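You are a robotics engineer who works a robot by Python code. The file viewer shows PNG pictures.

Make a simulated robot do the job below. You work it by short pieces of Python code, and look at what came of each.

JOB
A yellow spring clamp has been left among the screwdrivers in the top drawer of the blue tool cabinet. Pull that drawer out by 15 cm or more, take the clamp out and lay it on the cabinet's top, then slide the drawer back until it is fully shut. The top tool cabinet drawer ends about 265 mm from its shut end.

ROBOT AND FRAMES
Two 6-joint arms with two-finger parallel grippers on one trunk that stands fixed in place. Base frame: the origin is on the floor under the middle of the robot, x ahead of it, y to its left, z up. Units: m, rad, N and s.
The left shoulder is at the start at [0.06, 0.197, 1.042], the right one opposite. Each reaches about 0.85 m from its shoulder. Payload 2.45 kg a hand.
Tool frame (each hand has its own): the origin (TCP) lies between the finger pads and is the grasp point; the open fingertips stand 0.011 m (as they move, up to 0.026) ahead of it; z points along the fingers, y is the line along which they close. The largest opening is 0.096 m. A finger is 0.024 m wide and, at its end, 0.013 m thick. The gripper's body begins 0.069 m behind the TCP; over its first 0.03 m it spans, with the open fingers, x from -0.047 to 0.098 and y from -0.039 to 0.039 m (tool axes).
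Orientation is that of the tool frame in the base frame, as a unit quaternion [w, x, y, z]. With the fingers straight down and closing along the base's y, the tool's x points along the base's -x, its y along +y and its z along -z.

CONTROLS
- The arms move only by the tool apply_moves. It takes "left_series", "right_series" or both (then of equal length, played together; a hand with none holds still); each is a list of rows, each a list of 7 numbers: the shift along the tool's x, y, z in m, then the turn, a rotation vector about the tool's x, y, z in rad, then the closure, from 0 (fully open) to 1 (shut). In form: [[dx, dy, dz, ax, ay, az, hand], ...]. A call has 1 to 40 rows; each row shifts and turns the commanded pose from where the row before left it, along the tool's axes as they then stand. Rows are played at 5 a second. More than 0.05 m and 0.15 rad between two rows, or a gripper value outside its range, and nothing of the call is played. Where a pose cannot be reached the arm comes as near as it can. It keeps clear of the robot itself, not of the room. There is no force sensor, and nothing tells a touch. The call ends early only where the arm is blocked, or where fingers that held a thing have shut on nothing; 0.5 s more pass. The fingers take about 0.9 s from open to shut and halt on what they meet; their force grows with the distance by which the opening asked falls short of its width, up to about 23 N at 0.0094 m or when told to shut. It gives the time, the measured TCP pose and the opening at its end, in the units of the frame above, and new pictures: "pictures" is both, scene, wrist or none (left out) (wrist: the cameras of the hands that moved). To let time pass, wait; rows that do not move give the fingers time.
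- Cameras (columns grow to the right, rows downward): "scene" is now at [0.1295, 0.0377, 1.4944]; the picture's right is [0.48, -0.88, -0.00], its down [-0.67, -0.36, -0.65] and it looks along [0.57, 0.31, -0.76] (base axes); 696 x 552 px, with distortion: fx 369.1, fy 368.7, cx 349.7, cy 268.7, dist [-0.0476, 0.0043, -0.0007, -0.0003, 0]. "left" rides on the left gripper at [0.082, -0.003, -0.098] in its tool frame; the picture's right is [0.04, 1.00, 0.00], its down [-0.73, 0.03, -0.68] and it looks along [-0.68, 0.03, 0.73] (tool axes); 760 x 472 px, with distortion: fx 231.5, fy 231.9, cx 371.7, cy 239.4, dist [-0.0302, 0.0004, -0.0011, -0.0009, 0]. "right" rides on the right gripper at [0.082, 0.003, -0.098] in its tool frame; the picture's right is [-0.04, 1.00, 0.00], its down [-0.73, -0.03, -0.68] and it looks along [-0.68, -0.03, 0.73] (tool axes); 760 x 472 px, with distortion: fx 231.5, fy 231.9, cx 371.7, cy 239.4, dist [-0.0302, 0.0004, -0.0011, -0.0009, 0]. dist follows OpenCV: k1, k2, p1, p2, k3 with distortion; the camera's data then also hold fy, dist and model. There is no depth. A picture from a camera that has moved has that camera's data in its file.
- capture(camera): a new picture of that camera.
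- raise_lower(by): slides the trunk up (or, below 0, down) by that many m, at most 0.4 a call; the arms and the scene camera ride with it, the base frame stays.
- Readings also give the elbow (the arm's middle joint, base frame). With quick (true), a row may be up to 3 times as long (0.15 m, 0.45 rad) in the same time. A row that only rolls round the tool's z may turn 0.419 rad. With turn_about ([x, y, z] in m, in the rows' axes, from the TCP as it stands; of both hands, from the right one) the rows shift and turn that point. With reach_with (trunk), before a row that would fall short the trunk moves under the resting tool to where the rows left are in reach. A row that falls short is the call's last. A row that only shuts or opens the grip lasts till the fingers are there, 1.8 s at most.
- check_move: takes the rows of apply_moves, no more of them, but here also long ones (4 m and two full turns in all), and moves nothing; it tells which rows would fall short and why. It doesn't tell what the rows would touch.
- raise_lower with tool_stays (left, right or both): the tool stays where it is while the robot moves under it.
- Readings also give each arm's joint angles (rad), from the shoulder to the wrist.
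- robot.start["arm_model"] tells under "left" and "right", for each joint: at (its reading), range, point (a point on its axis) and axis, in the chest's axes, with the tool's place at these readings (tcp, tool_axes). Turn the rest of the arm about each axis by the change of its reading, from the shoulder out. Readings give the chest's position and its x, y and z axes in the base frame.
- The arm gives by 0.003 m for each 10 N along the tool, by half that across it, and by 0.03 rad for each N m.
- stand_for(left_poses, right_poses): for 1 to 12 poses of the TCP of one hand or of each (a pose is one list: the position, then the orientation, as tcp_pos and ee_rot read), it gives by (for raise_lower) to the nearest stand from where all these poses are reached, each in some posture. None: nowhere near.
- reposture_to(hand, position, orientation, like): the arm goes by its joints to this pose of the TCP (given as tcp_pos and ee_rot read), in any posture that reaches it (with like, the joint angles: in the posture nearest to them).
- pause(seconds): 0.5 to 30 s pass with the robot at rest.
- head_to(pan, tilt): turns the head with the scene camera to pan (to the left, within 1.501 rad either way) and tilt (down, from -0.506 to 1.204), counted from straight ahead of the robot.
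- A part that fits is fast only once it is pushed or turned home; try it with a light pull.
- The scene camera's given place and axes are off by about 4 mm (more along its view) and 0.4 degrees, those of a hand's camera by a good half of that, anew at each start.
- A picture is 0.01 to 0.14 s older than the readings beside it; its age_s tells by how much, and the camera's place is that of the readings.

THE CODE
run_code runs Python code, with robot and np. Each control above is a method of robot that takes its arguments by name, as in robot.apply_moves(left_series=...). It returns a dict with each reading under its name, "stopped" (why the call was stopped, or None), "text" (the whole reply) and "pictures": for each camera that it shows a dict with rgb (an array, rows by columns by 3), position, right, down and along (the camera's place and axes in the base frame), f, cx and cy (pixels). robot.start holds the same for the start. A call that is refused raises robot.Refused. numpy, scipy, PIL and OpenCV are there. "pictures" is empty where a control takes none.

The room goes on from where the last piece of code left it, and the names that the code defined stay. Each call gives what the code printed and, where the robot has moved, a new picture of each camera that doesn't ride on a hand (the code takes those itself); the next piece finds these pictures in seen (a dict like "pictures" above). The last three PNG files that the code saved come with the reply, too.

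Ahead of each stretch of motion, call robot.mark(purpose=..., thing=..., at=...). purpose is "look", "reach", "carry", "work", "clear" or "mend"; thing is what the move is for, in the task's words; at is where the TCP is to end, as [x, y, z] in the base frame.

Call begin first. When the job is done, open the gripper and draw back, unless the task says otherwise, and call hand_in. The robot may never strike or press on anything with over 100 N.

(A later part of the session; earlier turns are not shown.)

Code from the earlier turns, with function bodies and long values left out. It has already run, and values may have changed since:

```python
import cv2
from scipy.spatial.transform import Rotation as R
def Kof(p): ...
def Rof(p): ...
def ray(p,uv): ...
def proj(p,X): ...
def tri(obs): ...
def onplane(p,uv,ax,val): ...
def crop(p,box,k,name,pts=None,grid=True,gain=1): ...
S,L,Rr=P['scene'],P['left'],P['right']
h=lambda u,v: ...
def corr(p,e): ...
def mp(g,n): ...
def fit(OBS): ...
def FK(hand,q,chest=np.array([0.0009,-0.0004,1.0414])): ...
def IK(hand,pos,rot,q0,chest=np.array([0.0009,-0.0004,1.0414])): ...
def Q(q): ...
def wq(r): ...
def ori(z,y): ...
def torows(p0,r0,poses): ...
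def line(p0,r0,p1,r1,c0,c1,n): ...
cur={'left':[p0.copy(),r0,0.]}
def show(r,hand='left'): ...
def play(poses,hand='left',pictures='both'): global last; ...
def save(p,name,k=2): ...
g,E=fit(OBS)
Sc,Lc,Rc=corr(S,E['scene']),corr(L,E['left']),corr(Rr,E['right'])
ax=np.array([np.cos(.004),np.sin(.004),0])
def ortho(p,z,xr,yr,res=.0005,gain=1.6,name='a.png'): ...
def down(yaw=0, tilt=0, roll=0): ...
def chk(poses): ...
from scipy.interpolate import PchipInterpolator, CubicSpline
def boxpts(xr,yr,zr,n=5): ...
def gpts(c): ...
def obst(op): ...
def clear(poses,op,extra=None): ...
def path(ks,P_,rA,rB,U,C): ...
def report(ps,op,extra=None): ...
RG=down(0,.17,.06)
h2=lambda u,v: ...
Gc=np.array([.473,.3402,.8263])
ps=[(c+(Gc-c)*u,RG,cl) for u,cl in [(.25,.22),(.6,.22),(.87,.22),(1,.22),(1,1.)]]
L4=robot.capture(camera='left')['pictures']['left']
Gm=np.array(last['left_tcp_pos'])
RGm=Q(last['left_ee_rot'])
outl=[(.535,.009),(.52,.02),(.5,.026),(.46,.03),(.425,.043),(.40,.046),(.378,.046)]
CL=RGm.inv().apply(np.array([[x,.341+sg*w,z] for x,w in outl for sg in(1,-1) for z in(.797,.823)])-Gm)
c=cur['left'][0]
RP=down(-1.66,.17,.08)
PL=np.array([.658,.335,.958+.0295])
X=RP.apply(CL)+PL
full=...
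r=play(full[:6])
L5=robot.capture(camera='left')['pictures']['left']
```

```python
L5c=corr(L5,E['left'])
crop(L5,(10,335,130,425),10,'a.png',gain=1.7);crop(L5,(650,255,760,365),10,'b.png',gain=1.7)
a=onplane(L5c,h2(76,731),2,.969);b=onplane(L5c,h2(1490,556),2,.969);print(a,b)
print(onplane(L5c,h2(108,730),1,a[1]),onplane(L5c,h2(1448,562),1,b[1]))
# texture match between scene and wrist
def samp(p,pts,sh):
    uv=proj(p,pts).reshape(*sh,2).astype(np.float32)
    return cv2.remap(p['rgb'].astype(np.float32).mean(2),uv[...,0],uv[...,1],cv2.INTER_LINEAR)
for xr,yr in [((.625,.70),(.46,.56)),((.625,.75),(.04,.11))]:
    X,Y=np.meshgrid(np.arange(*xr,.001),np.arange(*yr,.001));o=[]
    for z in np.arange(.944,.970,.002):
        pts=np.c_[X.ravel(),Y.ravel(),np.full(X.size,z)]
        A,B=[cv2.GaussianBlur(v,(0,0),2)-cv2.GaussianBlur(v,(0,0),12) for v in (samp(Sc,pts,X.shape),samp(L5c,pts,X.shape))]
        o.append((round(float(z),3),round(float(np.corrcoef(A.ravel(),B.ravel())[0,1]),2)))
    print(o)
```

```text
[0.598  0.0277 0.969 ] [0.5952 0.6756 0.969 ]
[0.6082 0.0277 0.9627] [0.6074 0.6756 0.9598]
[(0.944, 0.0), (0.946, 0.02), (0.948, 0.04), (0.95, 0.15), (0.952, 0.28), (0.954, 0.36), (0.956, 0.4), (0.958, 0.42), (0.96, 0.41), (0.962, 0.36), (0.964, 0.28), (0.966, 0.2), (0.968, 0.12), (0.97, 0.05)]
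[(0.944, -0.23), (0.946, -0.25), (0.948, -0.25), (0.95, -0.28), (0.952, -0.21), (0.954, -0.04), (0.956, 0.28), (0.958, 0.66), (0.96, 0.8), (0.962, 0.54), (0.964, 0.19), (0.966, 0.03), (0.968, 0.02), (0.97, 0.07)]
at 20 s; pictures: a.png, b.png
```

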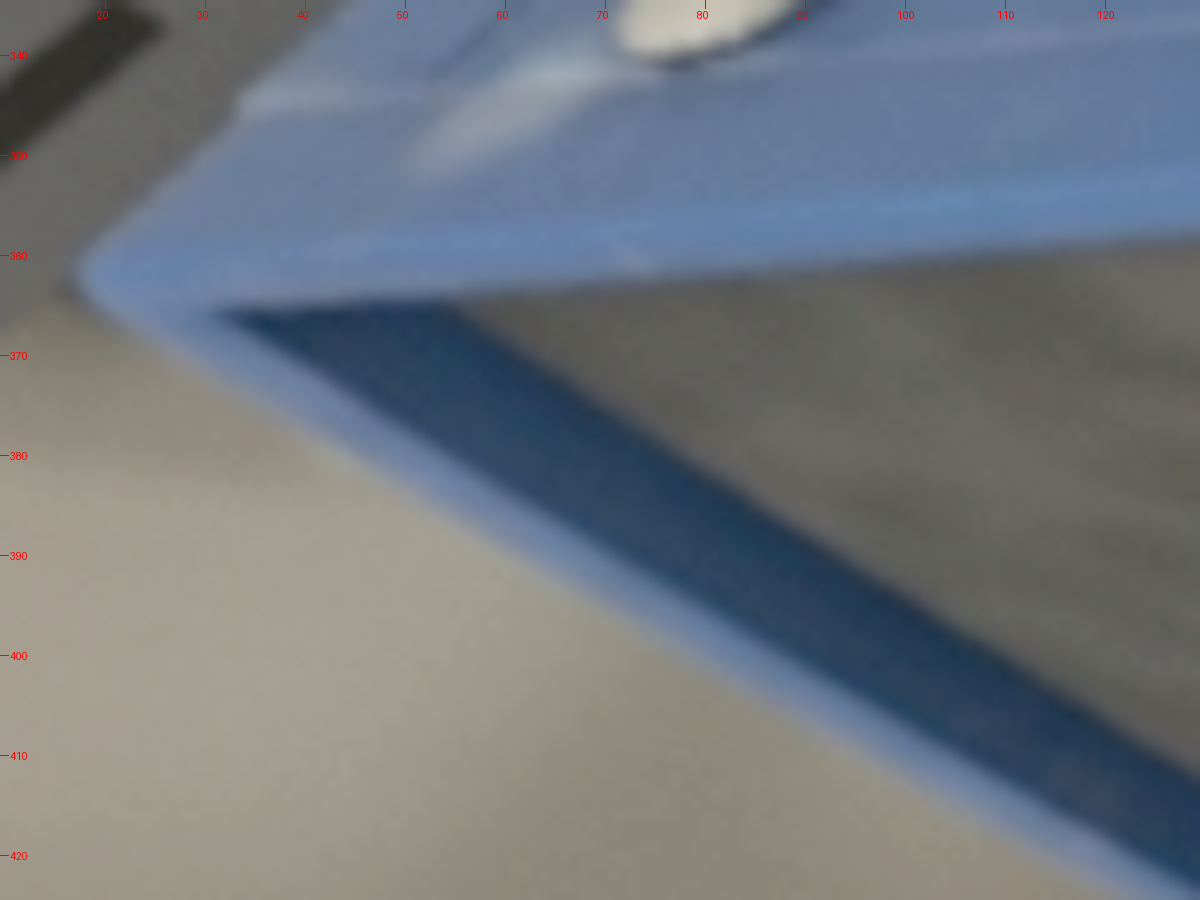

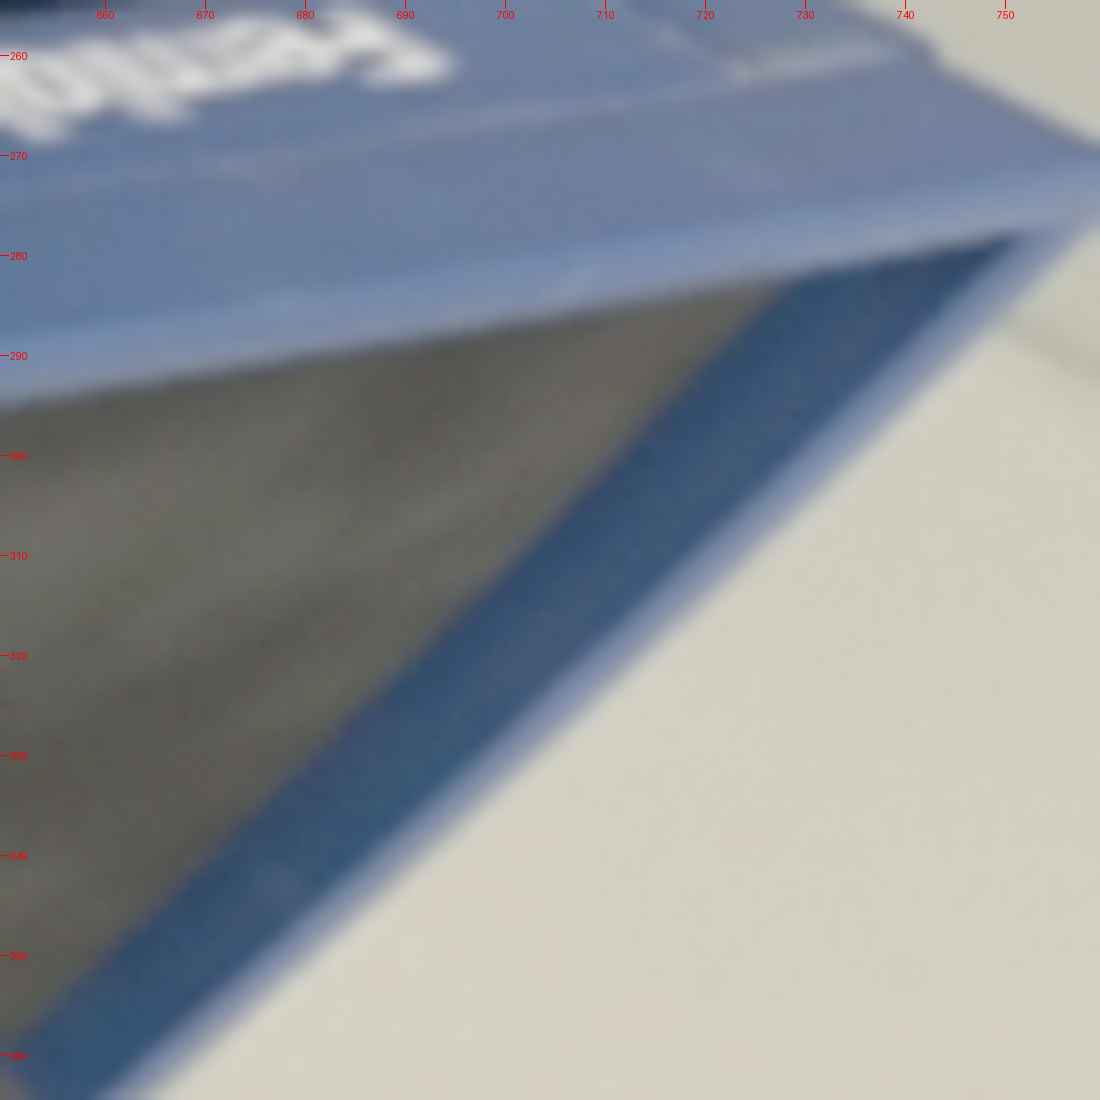

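```python
rest=[(p+[0,0,.001],r_,c_) for p,r_,c_ in full[6:]]
print(chk(rest),clear(rest[:-3],.234,CL))
r=play(rest)
L6=robot.capture(camera='left')['pictures']['left']
crop(L6,(0,0,760,472),2,'a.png',gain=1.4); crop(r['pictures']['scene'],(260,130,420,270),7,'b.png',gain=1.5)
```

```text
every row is in reach {('x', 'handle'): (0.0592, 0), ('x', 'front'): (0.0463, 0), ('x', 'cab'): (0.0236, 14), ('x', 'rim'): (0.0238, 14), ('f', 'rim'): (0.0388, 9), ('f', 'cab'): (0.0255, 14), ('x', 'mallet'): (0.0236, 14)}
t 24.0 stopped None pos [0.6551, 0.3345, 0.9875] rot [-0.028, 0.732, 0.675, 0.088] w 0.0584 q [0.068, 0.929, 0.0, 0.696, -0.508, 1.398, -1.677] chest [0.0012, -0.0004, 1.0414]
err [-0.0029 -0.0005 -0.001 ] [-0.0019  0.0023  0.0015]
at 24 s; pictures: scene, a.png, b.png
```

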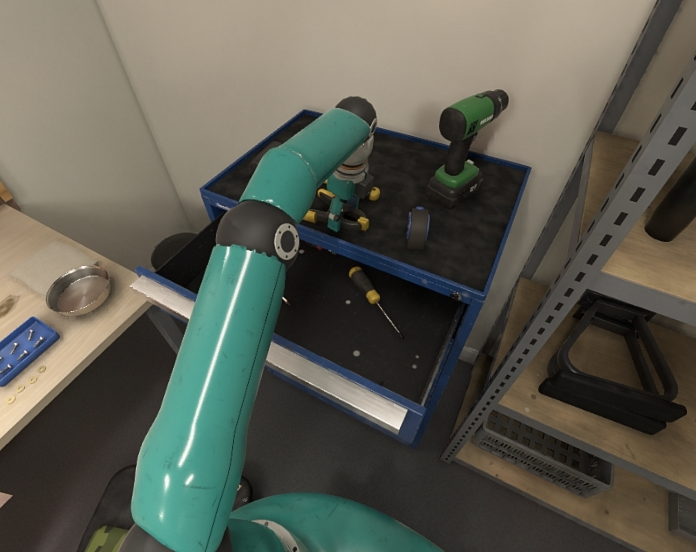

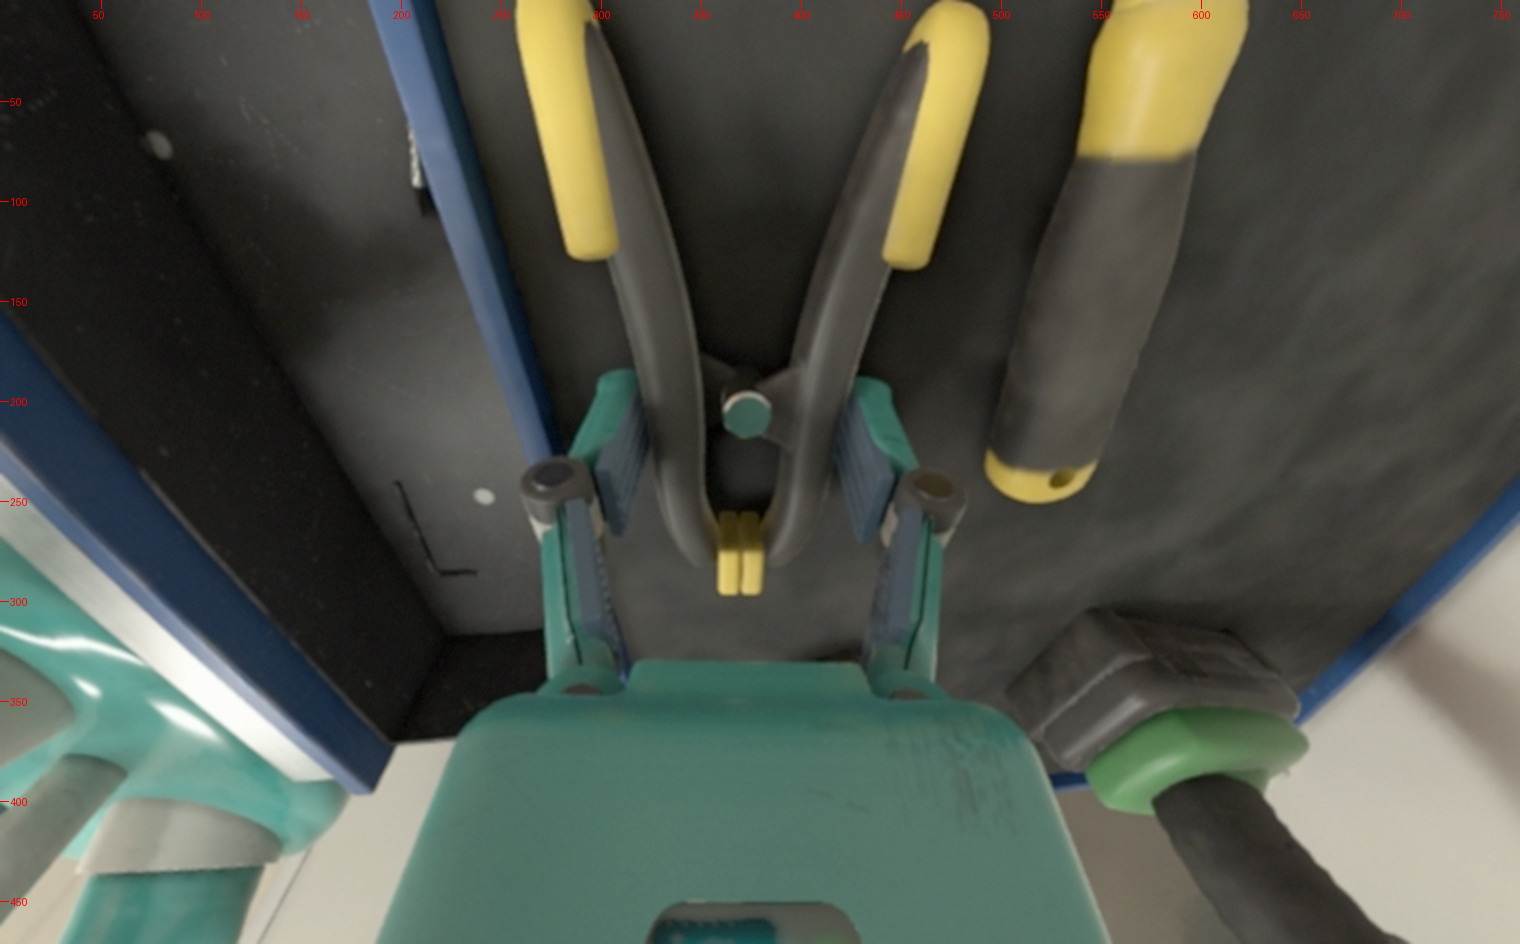

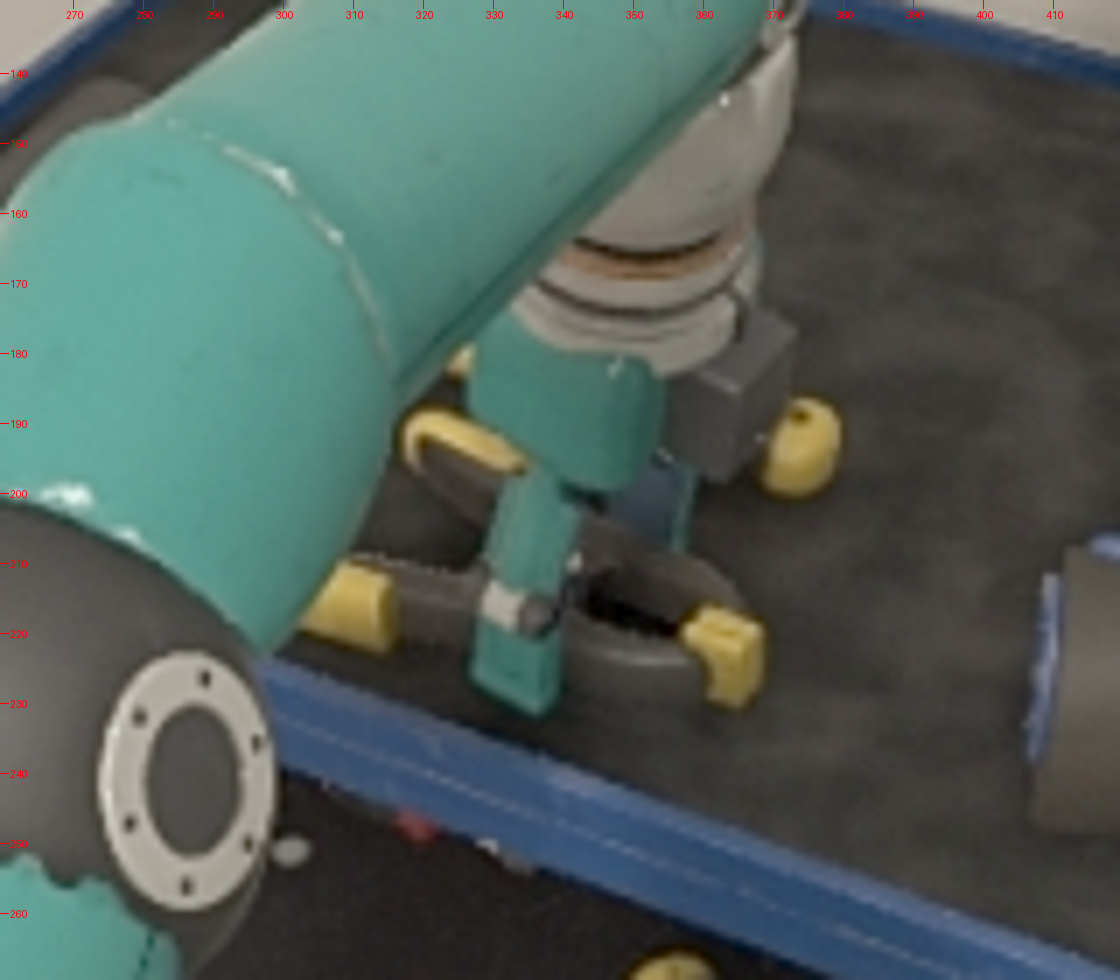

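```python
c=cur['left'][0]; up=c+[-.004,-.004,.048]
def pushpath(RK,y,cl=1.):
    f,b=gpts(cl); X=RK.apply(f); X=X[X[:,2]<X[:,2].min()+.028]; lead=X[X[:,0]>X[:,0].max()-1e-4].mean(0)
    T=np.array([.321,y,.9165])-lead; T[1]=y; pre=T-[.018,0,0]
    ps=path([0,3,7,10,12,14,15],[up,[.58,.35,1.052],[.42,.335+(y-.335)*.62,1.03],[.315,y-.01,.995],[pre[0]+.002,y,.962],pre+[-.002,0,.005],pre],RP,RK,[0,.18,.58,.87,.98,1,1],[.22,.3,.65,.9,cl,cl,cl])
    return ps,T,lead
for nm,yv in [('cam+y',[1,0,0]),('cam under',[0,1,0])]:
  for a in (30,45,55):
    for y in (.40,.46,.5):
        a_=np.radians(a);RK=ori([np.cos(a_),0,-np.sin(a_)],yv)
        ps,T,lead=pushpath(RK,y)
        al=[(up,RP,.22)]+ps+line(ps[-1][0],RK,T+[.238,0,0],RK,1,1,6)
        q=last['left_joint angles'];qs=[]
        for p,r_,_ in al: q,e=IK('left',np.array(p),r_,q);qs.append(q)
        print(nm,a,y,round((RP.inv()*RK).magnitude(),2),qs[15].round(2),qs[-1].round(2),abs(np.diff(qs,axis=0)).max().round(2),chk(al)[:70])
```

```text
cam+y 30 0.4 0.98 [ 0.74 -0.35  0.    2.57  0.73  0.24 -3.  ] [ 0.45  0.33  0.    1.95  0.89  0.07 -3.  ] 1.06 left hand would fall short: row 10, 11, 12, 13, 14, 15, 19 (row 10: jo
cam+y 30 0.46 0.98 [ 0.85 -0.25  0.    2.43  0.68  0.3  -3.  ] [ 0.58  0.39  0.    1.8   0.84  0.22 -3.  ] 0.66 left hand would fall short: row 9, 10, 11, 12, 13, 14, 15 (row 9: join
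cam+y 30 0.5 0.98 [ 0.96 -0.12  0.    2.25  0.65  0.42 -3.  ] [ 0.66  0.44  0.    1.67  0.81  0.32 -3.  ] 0.6 left hand would fall short: row 9, 10, 11, 12, 13, 14, 15, 16, 17, 18,
cam+y 45 0.4 0.72 [ 0.8  -0.27  0.    2.57  0.64  0.24 -3.  ] [ 0.46  0.35  0.    1.99  0.86  0.06 -3.  ] 0.75 left hand would fall short: row 11, 12, 13, 14, 15 (row 11: joint 6 at
cam+y 45 0.46 0.72 [ 0.92 -0.16  0.    2.38  0.58  0.34 -3.  ] [ 0.59  0.39  0.    1.85  0.79  0.2  -3.  ] 0.55 left hand would fall short: row 11, 12, 13, 14, 15 (row 11: joint 6 at
cam+y 45 0.5 0.72 [ 1.   -0.06  0.    2.23  0.54  0.44 -3.  ] [ 0.67  0.43  0.    1.74  0.75  0.3  -3.  ] 0.48 left hand would fall short: row 10, 11, 12, 13, 14, 15, 16, 17, 18, 19
cam+y 55 0.4 0.55 [ 0.84 -0.23  0.    2.56  0.58  0.24 -3.  ] [ 0.45  0.36  0.    1.96 -0.02  0.13 -2.11] 0.5 left hand would fall short: row 12, 13, 14, 15 (row 12: joint 6 at its
cam+y 55 0.46 0.55 [ 0.96 -0.11  0.    2.36  0.51  0.37 -3.  ] [ 0.57  0.39  0.    1.81  0.3   0.26 -2.52] 0.42 left hand would fall short: row 12, 13, 14, 15 (row 12: joint 6 at its
cam+y 55 0.5 0.55 [ 1.03 -0.03  0.    2.22  0.47  0.45 -3.  ] [ 0.65  0.43  0.    1.7   0.36  0.35 -2.63] 0.41 left hand would fall short: row 12, 13, 14, 15, 16, 17, 18, 19 (row 12
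cam under 30 0.4 1.93 [ 1.46  0.16  0.    2.57  1.55  0.99 -3.  ] [ 0.64  0.41  0.    2.15  2.29  0.58 -3.  ] 0.48 left hand would fall short: row 11, 12, 13, 14, 15, 16, 17, 18, 19, 20
cam under 30 0.46 1.93 [ 1.48  0.19  0.    2.5   1.58  1.01 -3.  ] [ 0.74  0.45  0.    2.06  2.2   0.6  -2.97] 0.4 every row is in reach
cam under 30 0.5 1.93 [ 1.49  0.23  0.    2.36  1.52  1.02 -2.92] [ 0.8   0.48  0.    1.94  2.    0.59 -2.78] 0.35 every row is in reach
cam under 45 0.4 1.82 [ 1.25 -0.04  0.    2.57  1.45  0.64 -2.66] [ 0.51  0.35  0.    2.08  2.34  0.19 -2.94] 0.4 left hand would fall short: row 12, 13, 14, 15, 16, 17 (row 12: joint 
cam under 45 0.46 1.82 [ 1.32  0.01  0.    2.48  1.45  0.68 -2.69] [ 0.64  0.39  0.    1.93  1.57  0.23 -2.26] 0.34 every row is in reach
cam under 45 0.5 1.82 [ 1.36  0.08  0.    2.34  1.34  0.72 -2.57] [ 0.71  0.42  0.    1.82  1.26  0.3  -1.98] 0.29 every row is in reach
cam under 55 0.4 1.77 [ 1.07 -0.14  0.    2.57  1.22  0.4  -2.27] [ 0.45  0.36  0.    1.95 -0.03  0.14 -0.53] 0.75 left hand would fall short: row 14, 15, 16 (row 14: joint 3 at its end
cam under 55 0.46 1.77 [ 1.18 -0.05  0.    2.43  1.15  0.49 -2.27] [ 0.57  0.39  0.    1.81  0.29  0.26 -0.94] 0.31 every row is in reach
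cam under 55 0.5 1.77 [ 1.24  0.02  0.    2.29  1.03  0.55 -2.18] [ 0.65  0.43  0.    1.69  0.35  0.35 -1.05] 0.27 every row is in reach
at 24 s; pictures: scene
```

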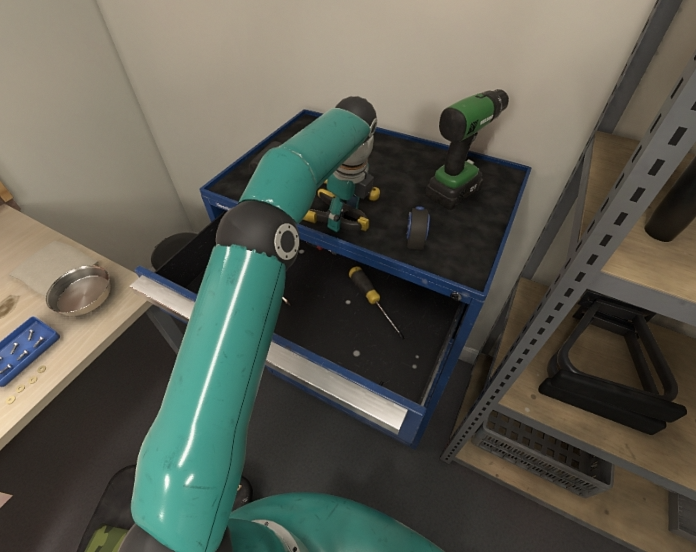

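```python
for a,ln in ((55,.35),(60,.3),(65,.2),(70,0),(75,0)):
    for y in (.44,.48):
        a_=np.radians(a);RK=R.from_rotvec([-ln,0,0])*ori([np.cos(a_),0,-np.sin(a_)],[0,1,0])
        ps,T,lead=pushpath(RK,y)
        al=[(up,RP,.22)]+ps+line(ps[-1][0],RK,T+[.238,0,0],RK,1,1,10)
        q=last['left_joint angles'];qs=[]
        for p,r_,_ in al: q,e=IK('left',np.array(p),r_,q);qs.append(q)
        qs=np.array(qs)
        print(a,ln,y,round((RP.inv()*RK).magnitude(),2),qs[15].round(2),qs[-1].round(2),'minq5',qs[:,5].min().round(2),abs(np.diff(qs,axis=0)).max().round(2),chk(al)[:50])
```

```text
55 0.35 0.44 1.92 [ 1.24  0.05  0.    2.29  0.87  0.79 -1.87] [ 0.66  0.46  0.    1.69  0.67  0.6  -1.15] minq5 0.59 0.22 every row is in reach
55 0.35 0.48 1.92 [ 1.28  0.12  0.    2.14  0.81  0.86 -1.82] [ 0.72  0.51  0.    1.56  0.63  0.7  -1.13] minq5 0.69 0.23 every row is in reach
60 0.3 0.44 1.87 [ 1.17  0.02  0.    2.28  0.73  0.72 -1.72] [ 0.61  0.46  0.    1.63  0.44  0.63 -0.93] minq5 0.59 0.22 every row is in reach
60 0.3 0.48 1.87 [ 1.22  0.09  0.    2.13  0.68  0.8  -1.69] [ 0.68  0.51  0.    1.5   0.43  0.73 -0.96] minq5 0.69 0.23 every row is in reach
65 0.2 0.44 1.79 [ 1.08 -0.03  0.    2.29  0.57  0.61 -1.54] [ 0.55  0.46  0.    1.6   0.18  0.64 -0.7 ] minq5 0.54 0.23 every row is in reach
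65 0.2 0.48 1.79 [ 1.14  0.04  0.    2.16  0.54  0.69 -1.54] [ 0.62  0.51  0.    1.47  0.2   0.73 -0.77] minq5 0.63 0.23 every row is in reach
70 0 0.44 1.7 [ 0.92 -0.1   0.    2.37  0.2   0.39 -1.15] [ 0.45  0.46  0.    1.61 -0.25  0.62 -0.34] minq5 0.38 0.25 every row is in reach
70 0 0.48 1.7 [ 1.01 -0.03  0.    2.25  0.26  0.46 -1.27] [ 0.52  0.49  0.    1.5  -0.18  0.68 -0.47] minq5 0.46 0.25 every row is in reach
75 0 0.44 1.69 [ 0.85 -0.08  0.    2.32 -0.05  0.46 -0.86] [ 0.42  0.5   0.    1.52 -0.29  0.76 -0.3 ] minq5 0.46 0.24 every row is in reach
75 0 0.48 1.69 [ 0.94 -0.02  0.    2.2   0.03  0.52 -1.01] [ 0.5   0.54  0.    1.4  -0.23  0.82 -0.41] minq5 0.52 0.24 every row is in reach
at 24 s; pictures: scene
```

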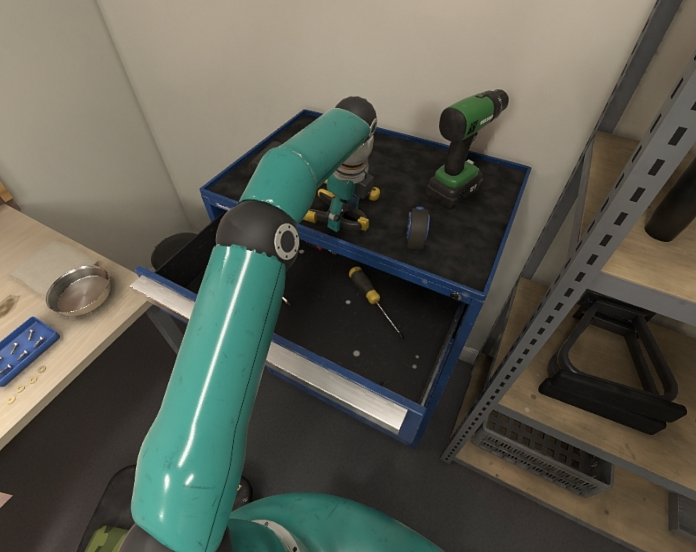

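```python
robot.mark(purpose='clear',thing='yellow spring clamp',at=list(map(float,up)))
r=play([(c,RP,.22),(c+(up-c)*.4,RP,.22),(up,RP,.22)])
crop(r['pictures']['left'],(0,0,760,472),2,'a.png',gain=1.4)
a_=np.radians(65);RK=R.from_rotvec([-.17,0,0])*ori([np.cos(a_),0,-np.sin(a_)],[0,1,0])
_,T,lead=pushpath(RK,.46,.85); T[2]-=.002; pre=T-[.018,0,0]; print(T,lead)
ps=path([0,1,3,7,10,12,14,16],[up,up+[-.018,.004,.006],[.57,.352,1.046],[.415,.41,1.02],[.32,.448,.99],[pre[0]+.004,.458,.968],pre+[-.002,0,.014],pre],RP,RK,[0,.04,.19,.51,.75,.9,.99,1],[.22,.22,.3,.6,.8,.85,.85,.85])
report(ps,.234)
```

```text
t 25.5 stopped None pos [0.6521, 0.3317, 1.0354] rot [-0.027, 0.733, 0.674, 0.088] w 0.0746 q [0.035, 0.939, 0.0, 0.529, -0.504, 1.553, -1.726] chest [0.0012, -0.0004, 1.0414]
err [-0.0019  0.0007 -0.0011] [-0.0032  0.0012 -0.0015]
[0.2993 0.46   0.9324] [ 0.0217 -0.0031 -0.0179]
max step 0.04390870315884033 0.14542298235650952 16
{('f', 'rim'): (0.0506, 0), ('f', 'mallet'): (0.0598, 0), ('f', 'handle'): (0.018, 15), ('f', 'front'): (0.0391, 9)}
[0.636 0.335 1.042] [ 0.05  0.83  0.    0.73 -0.49  1.47 -1.63] 0.0 0.22
[0.606 0.342 1.045] [ 0.07  0.68  0.    0.98 -0.45  1.37 -1.5 ] 0.0 0.25
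[0.57  0.352 1.046] [ 0.12  0.54  0.    1.2  -0.41  1.26 -1.37] 0.0 0.3
[0.532 0.364 1.043] [ 0.17  0.41  0.    1.39 -0.37  1.17 -1.28] 0.0 0.36
[0.492 0.379 1.037] [ 0.25  0.29  0.    1.57 -0.33  1.08 -1.22] 0.0 0.44
[0.452 0.395 1.029] [ 0.34  0.18  0.    1.72 -0.26  0.99 -1.19] 0.0 0.52
[0.415 0.41  1.02 ] [ 0.45  0.09  0.    1.85 -0.19  0.91 -1.19] 0.0 0.6
[0.38  0.424 1.011] [ 0.57  0.02  0.    1.94 -0.1   0.85 -1.23] 0.0 0.68
[0.347 0.438 1.001] [ 0.71 -0.03  0.    2.02  0.02  0.81 -1.29] 0.0 0.75
[0.32  0.448 0.99 ] [ 0.83 -0.06  0.    2.09  0.14  0.77 -1.36] 0.0 0.8
[0.298 0.454 0.979] [ 0.95 -0.08  0.    2.14  0.26  0.74 -1.42] 0.0 0.83
[0.285 0.458 0.968] [ 1.03 -0.08  0.    2.18  0.36  0.71 -1.47] 0.0 0.85
[0.281 0.459 0.957] [ 1.07 -0.06  0.    2.21  0.45  0.68 -1.49] 0.0 0.85
[0.279 0.46  0.946] [ 1.09 -0.04  0.    2.23  0.51  0.65 -1.52] 0.0 0.85
[0.28  0.46  0.939] [ 1.1  -0.02  0.    2.24  0.54  0.63 -1.54] 0.0 0.85
[0.281 0.46  0.932] [ 1.1  -0.    0.    2.25  0.56  0.61 -1.56] 0.0 0.85
every row is in reach
at 25 s; pictures: scene, a.png
```

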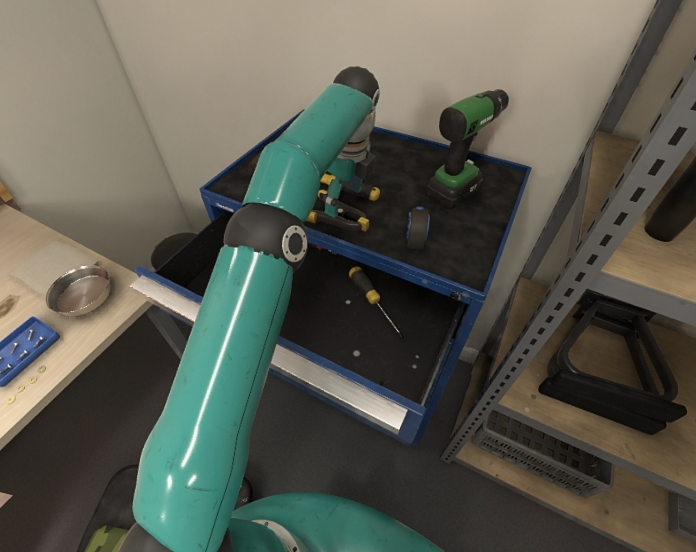

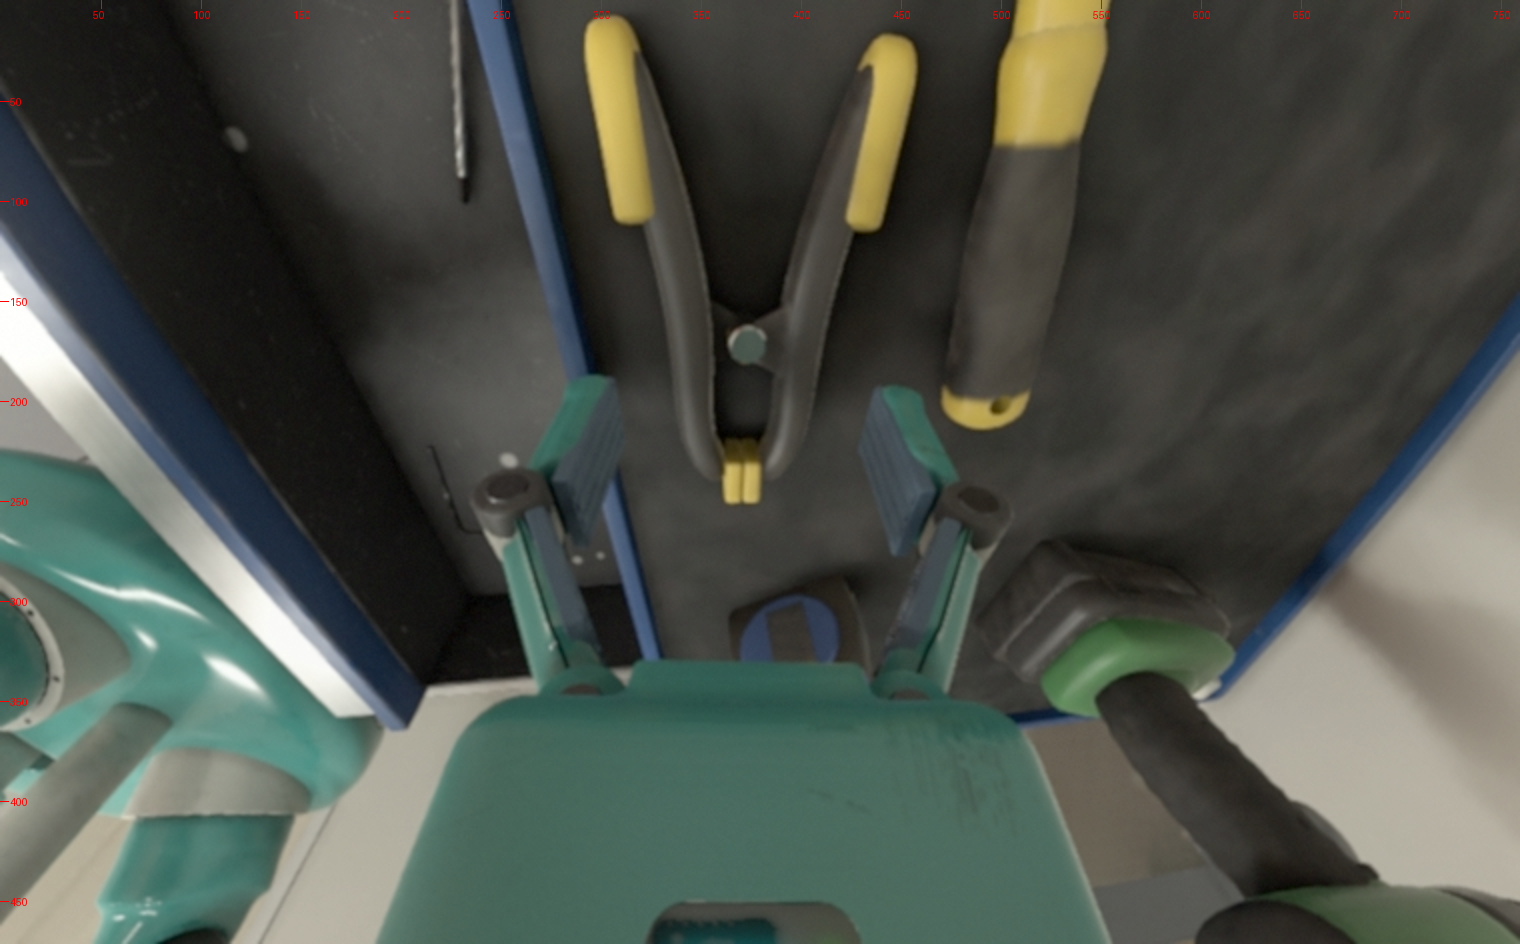

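```python
robot.mark(purpose='reach',thing='top drawer handle',at=list(map(float,pre)))
r=play(ps)
L7=robot.capture(camera='left')['pictures']['left'];L7c=corr(L7,E['left'])
def hpts(op): return [mp(g,'1r'+k)*(1-t)+mp(g,'1l'+k)*t-ax*op for k in 'tub' for t in np.linspace(.35,1,25)]
crop(L7,(0,0,760,472),2,'a.png',proj(L7c,hpts(.234)),gain=1.2)
```

```text
t 29.0 stopped None pos [0.2787, 0.4592, 0.9326] rot [0.215, -0.019, 0.973, -0.082] w 0.0156 q [1.101, -0.016, 0.0, 2.253, 0.55, 0.614, -1.548] chest [0.0008, -0.0004, 1.0414]
err [-0.0026 -0.0008  0.0002] [0.0015 0.0015 0.0015]
at 29 s; pictures: scene, a.png
```

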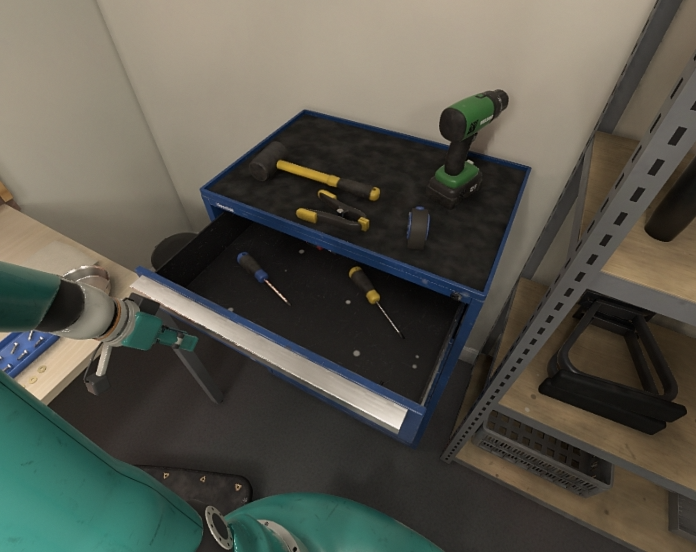

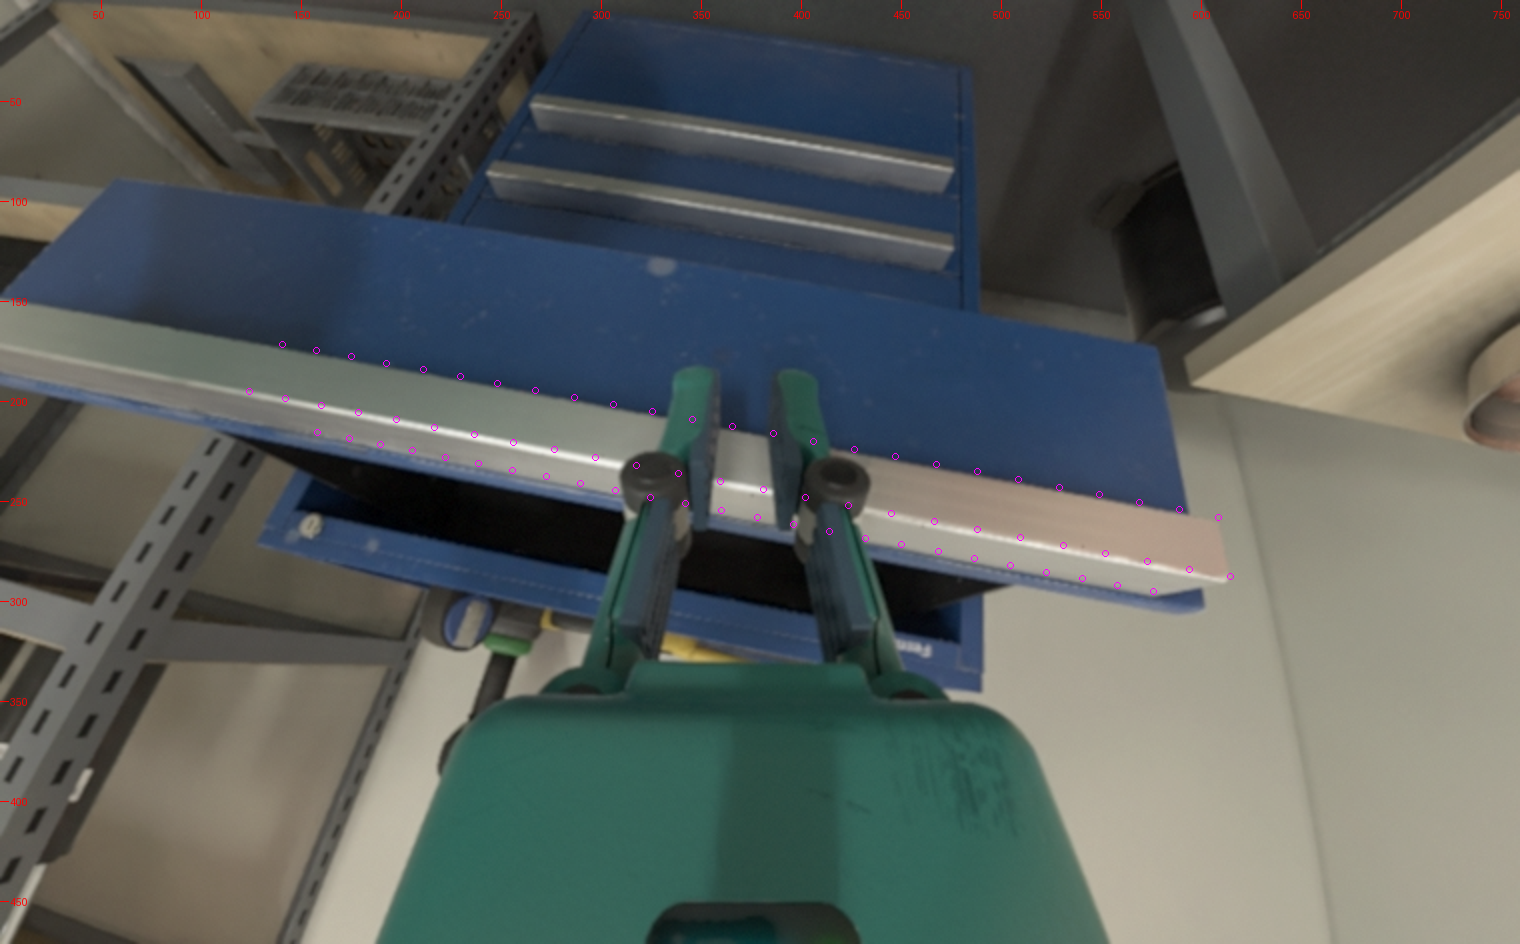

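```python
c=cur['left'][0]; D=.5365-c[0]
d=PchipInterpolator([0,1,2,3,6,11,14,16,18],[0,.010,.021,.033,.095,.205,D-.014,D-.005,D])(np.arange(1,19));print(d)
robot.mark(purpose='work',thing='top drawer',at=list(map(float,c+ax*D)))
r=play([(c+ax*u,RK,.85) for u in d])
L8=robot.capture(camera='left')['pictures']['left'];L8c=corr(L8,E['left']);S8=robot.capture(camera='scene')['pictures']['scene'];R8=robot.capture(camera='right')['pictures']['right']
crop(L8,(0,0,760,472),2,'a.png',proj(L8c,hpts(0)),gain=1.2)
crop(S8,(400,260,510,370),10,'b.png');crop(R8,(490,110,600,210),10,'c.png')
def shift(A,B,box):
    a=A['rgb'][box[1]:box[3],box[0]:box[2]].mean(2).astype(np.float32);b=B['rgb'][box[1]:box[3],box[0]:box[2]].mean(2).astype(np.float32)
    return cv2.findTransformECC(a,b,np.eye(2,3,dtype=np.float32),cv2.MOTION_TRANSLATION)[1][:,2]
print('handle1',shift(S,S8,(425,304,462,328)),'handle2',shift(S,S8,(410,338,448,364)))
print('R handle1',shift(Rr,R8,(536,155,580,178)),'handle2',shift(Rr,R8,(504,128,540,156)))
```

```text
[0.01   0.021  0.033  0.0508 0.0727 0.095  0.1176 0.1417 0.1655 0.1872 0.205  0.2197 0.2324 0.2412 0.2465 0.2502 0.2531 0.2552]
t 33.0 stopped None pos [0.5336, 0.4595, 0.9338] rot [0.211, -0.018, 0.974, -0.083] w 0.0154 q [0.578, 0.469, 0.0, 1.56, 0.147, 0.665, -0.716] chest [0.0004, -0.0003, 1.0414]
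err [-0.0029 -0.0015  0.0014] [-0.      0.0095 -0.0016]
handle1 [ 0.0736 -0.0682] handle2 [ 0.0488 -0.0889]
R handle1 [-0.2113  0.4053] handle2 [-0.0678 -0.0118]
at 33 s; pictures: scene, a.png, b.png, c.png
```

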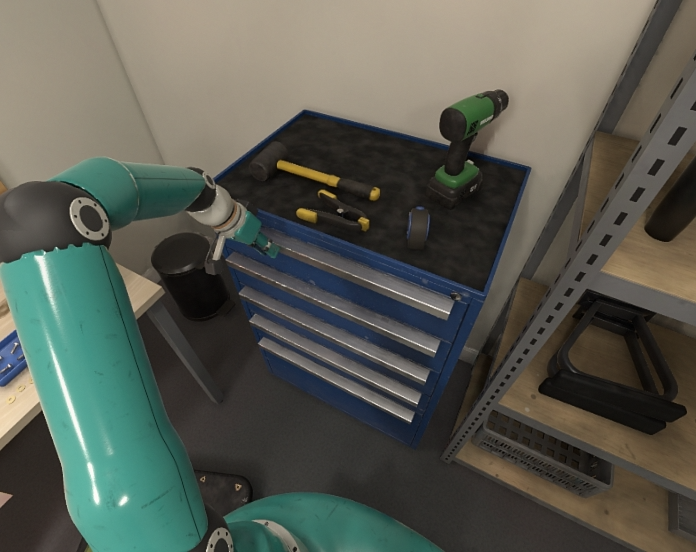

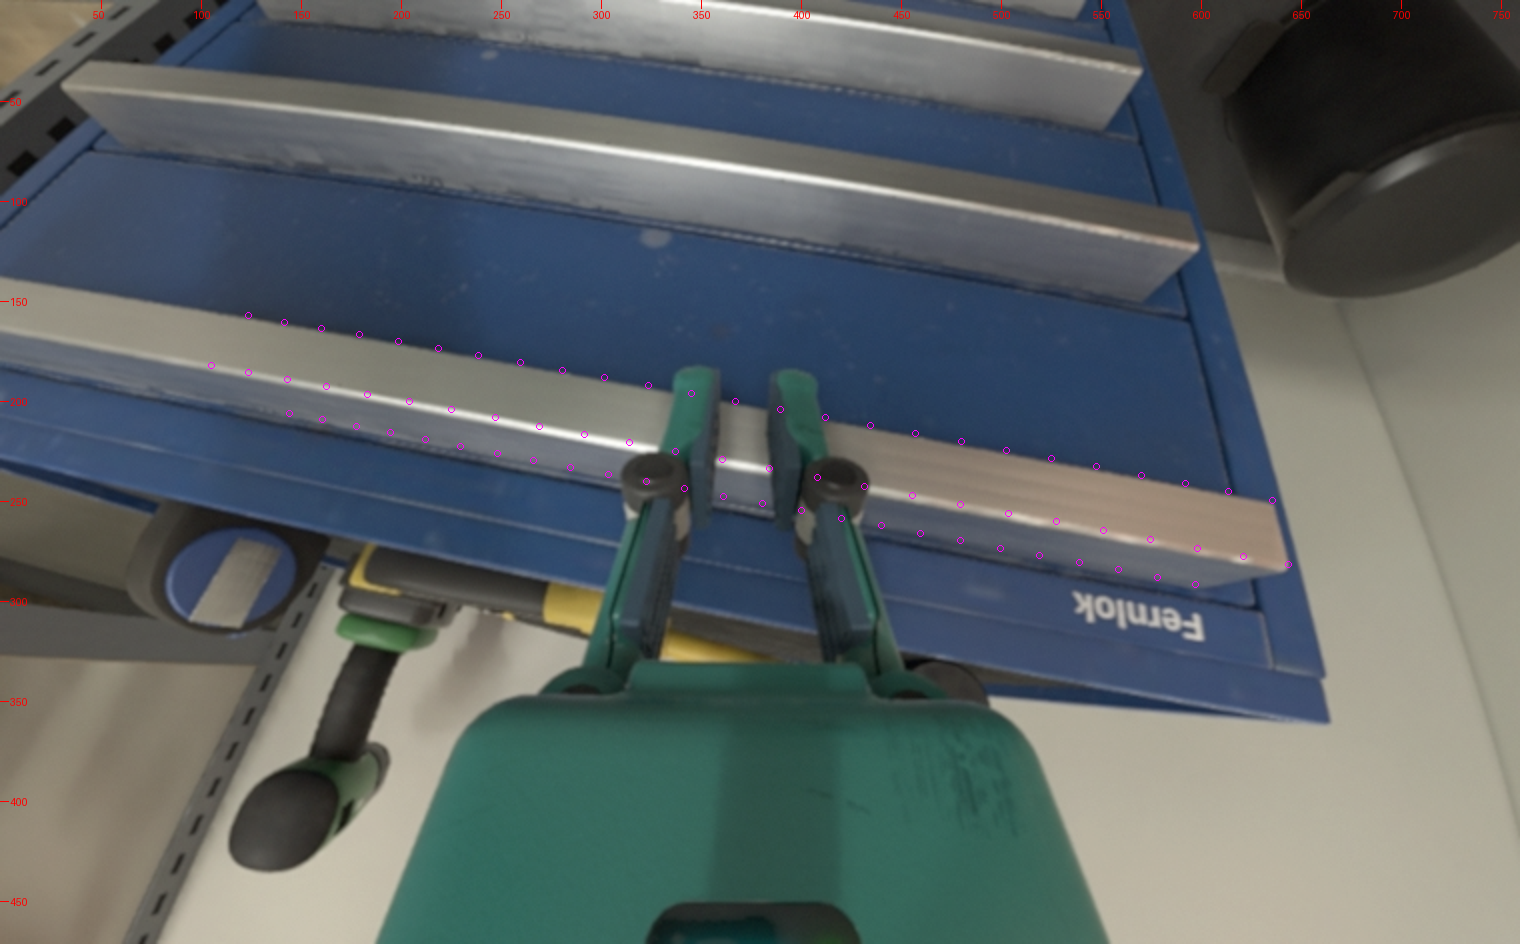

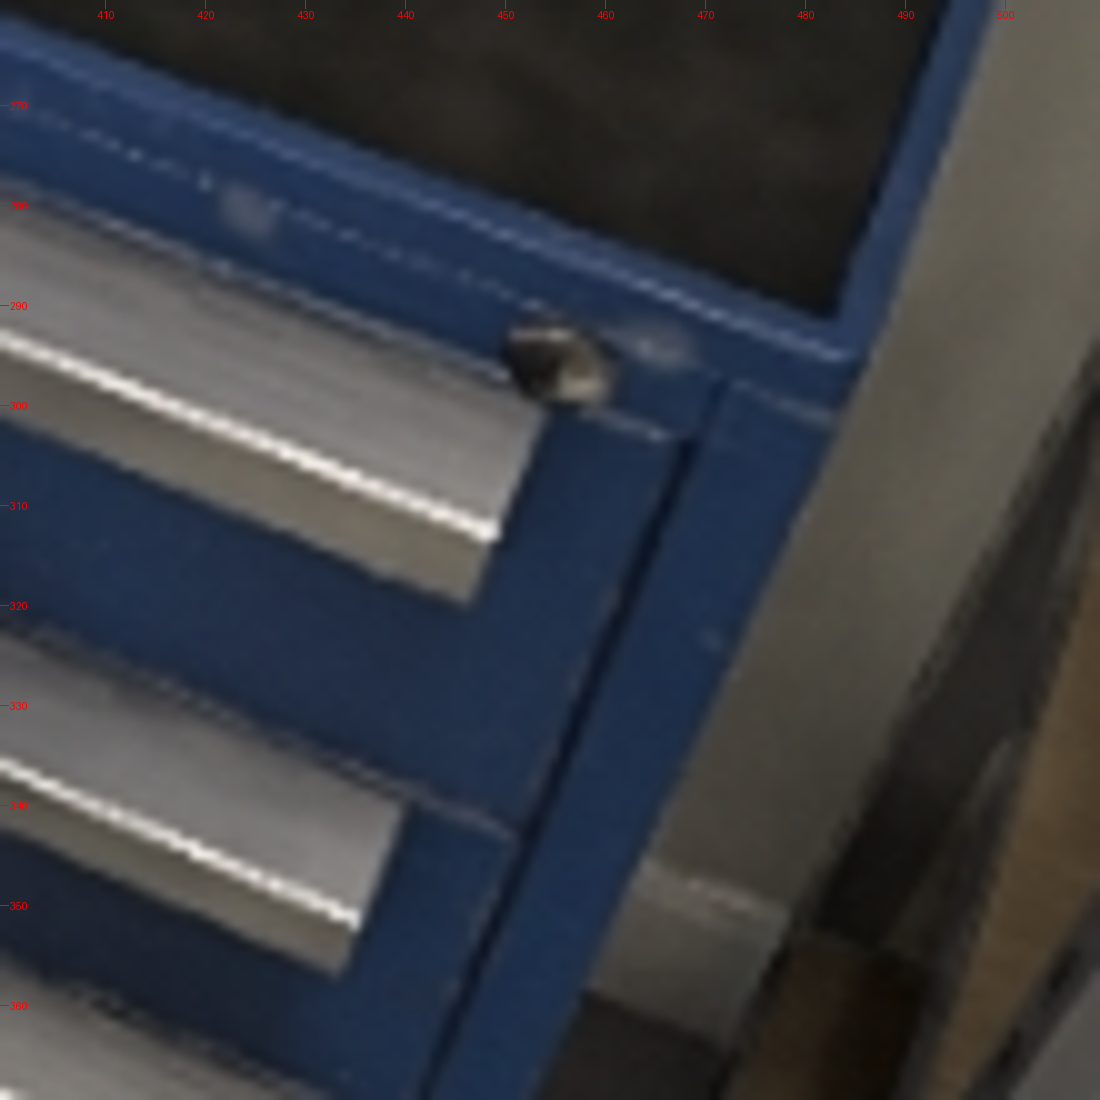

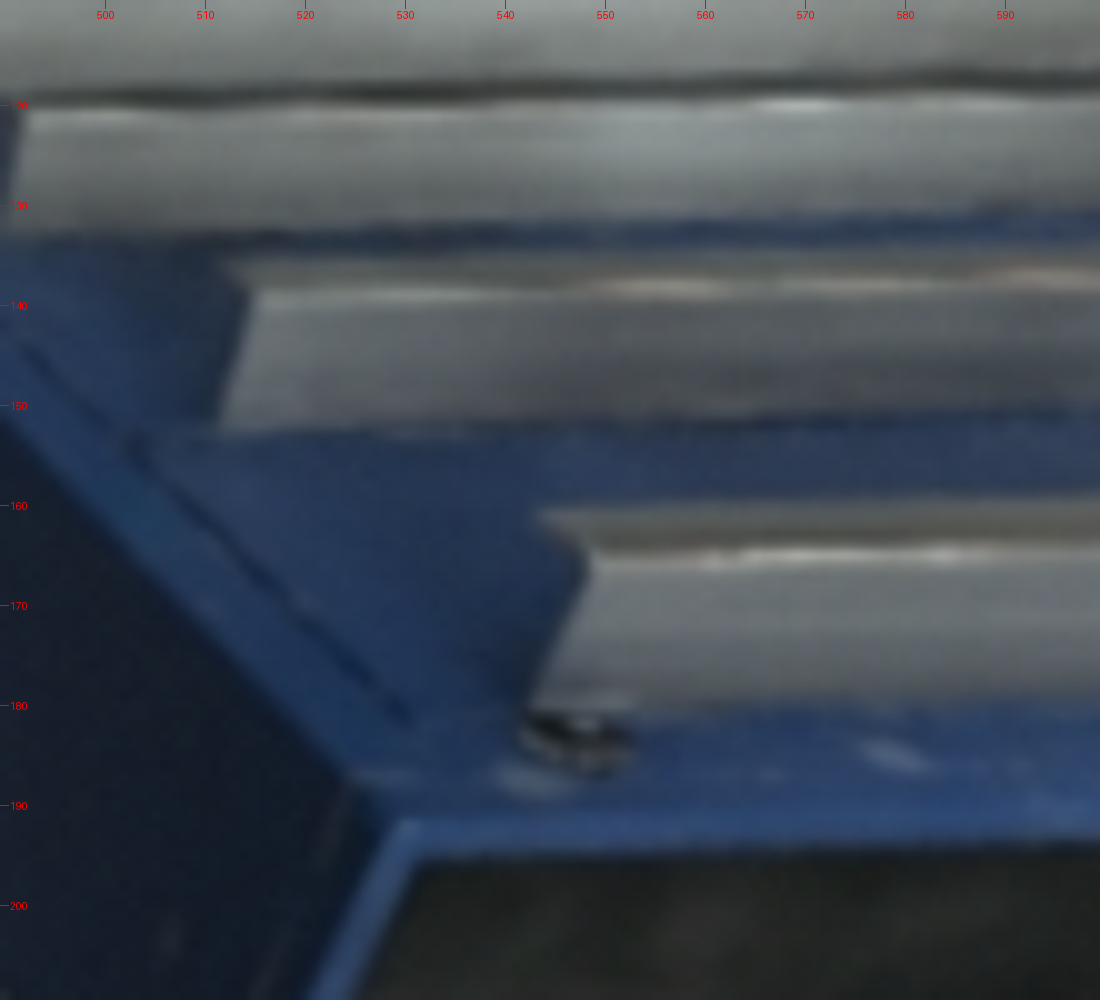

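```python
c=cur['left'][0]; fin=c+[-.12,0,.11]
robot.mark(purpose='clear',thing='top drawer',at=list(map(float,fin)))
r=play(path([0,1,2,4,6],[c,c+[-.012,0,.002],c+[-.036,0,.018],c+[-.088,0,.072],fin],RK,RK,[0]*5,[.85,.85,.6,.15,0]))
S9=robot.capture(camera='scene')['pictures']['scene']
print('handle1',shift(S,S9,(425,304,462,328)),'handle2',shift(S,S9,(410,338,448,364)))
for n,b in dict(tape=(400,200,436,254),drill=(430,85,515,150),mallet=(345,178,388,203)).items(): print(n,shift(S,S9,b))
crop(S9,(180,80,550,460),3,'a.png',gain=1.3,grid=False)
```

```text
t 34.7 stopped None pos [0.4142, 0.4612, 1.0425] rot [0.215, -0.02, 0.973, -0.085] w 0.0959 q [0.681, 0.047, 0.0, 1.798, 0.188, 0.859, -0.81] chest [0.0009, -0.0003, 1.0414]
err [-0.0023  0.0002  0.0001] [-0.0048  0.0016  0.0021]
handle1 [ 0.0098 -0.0296] handle2 [ 0.0156 -0.0122]
tape [ 0.0107 -0.0342]
drill [-0.0026  0.0327]
mallet [ 0.0539 -0.1035]
at 35 s; pictures: scene, a.png
```

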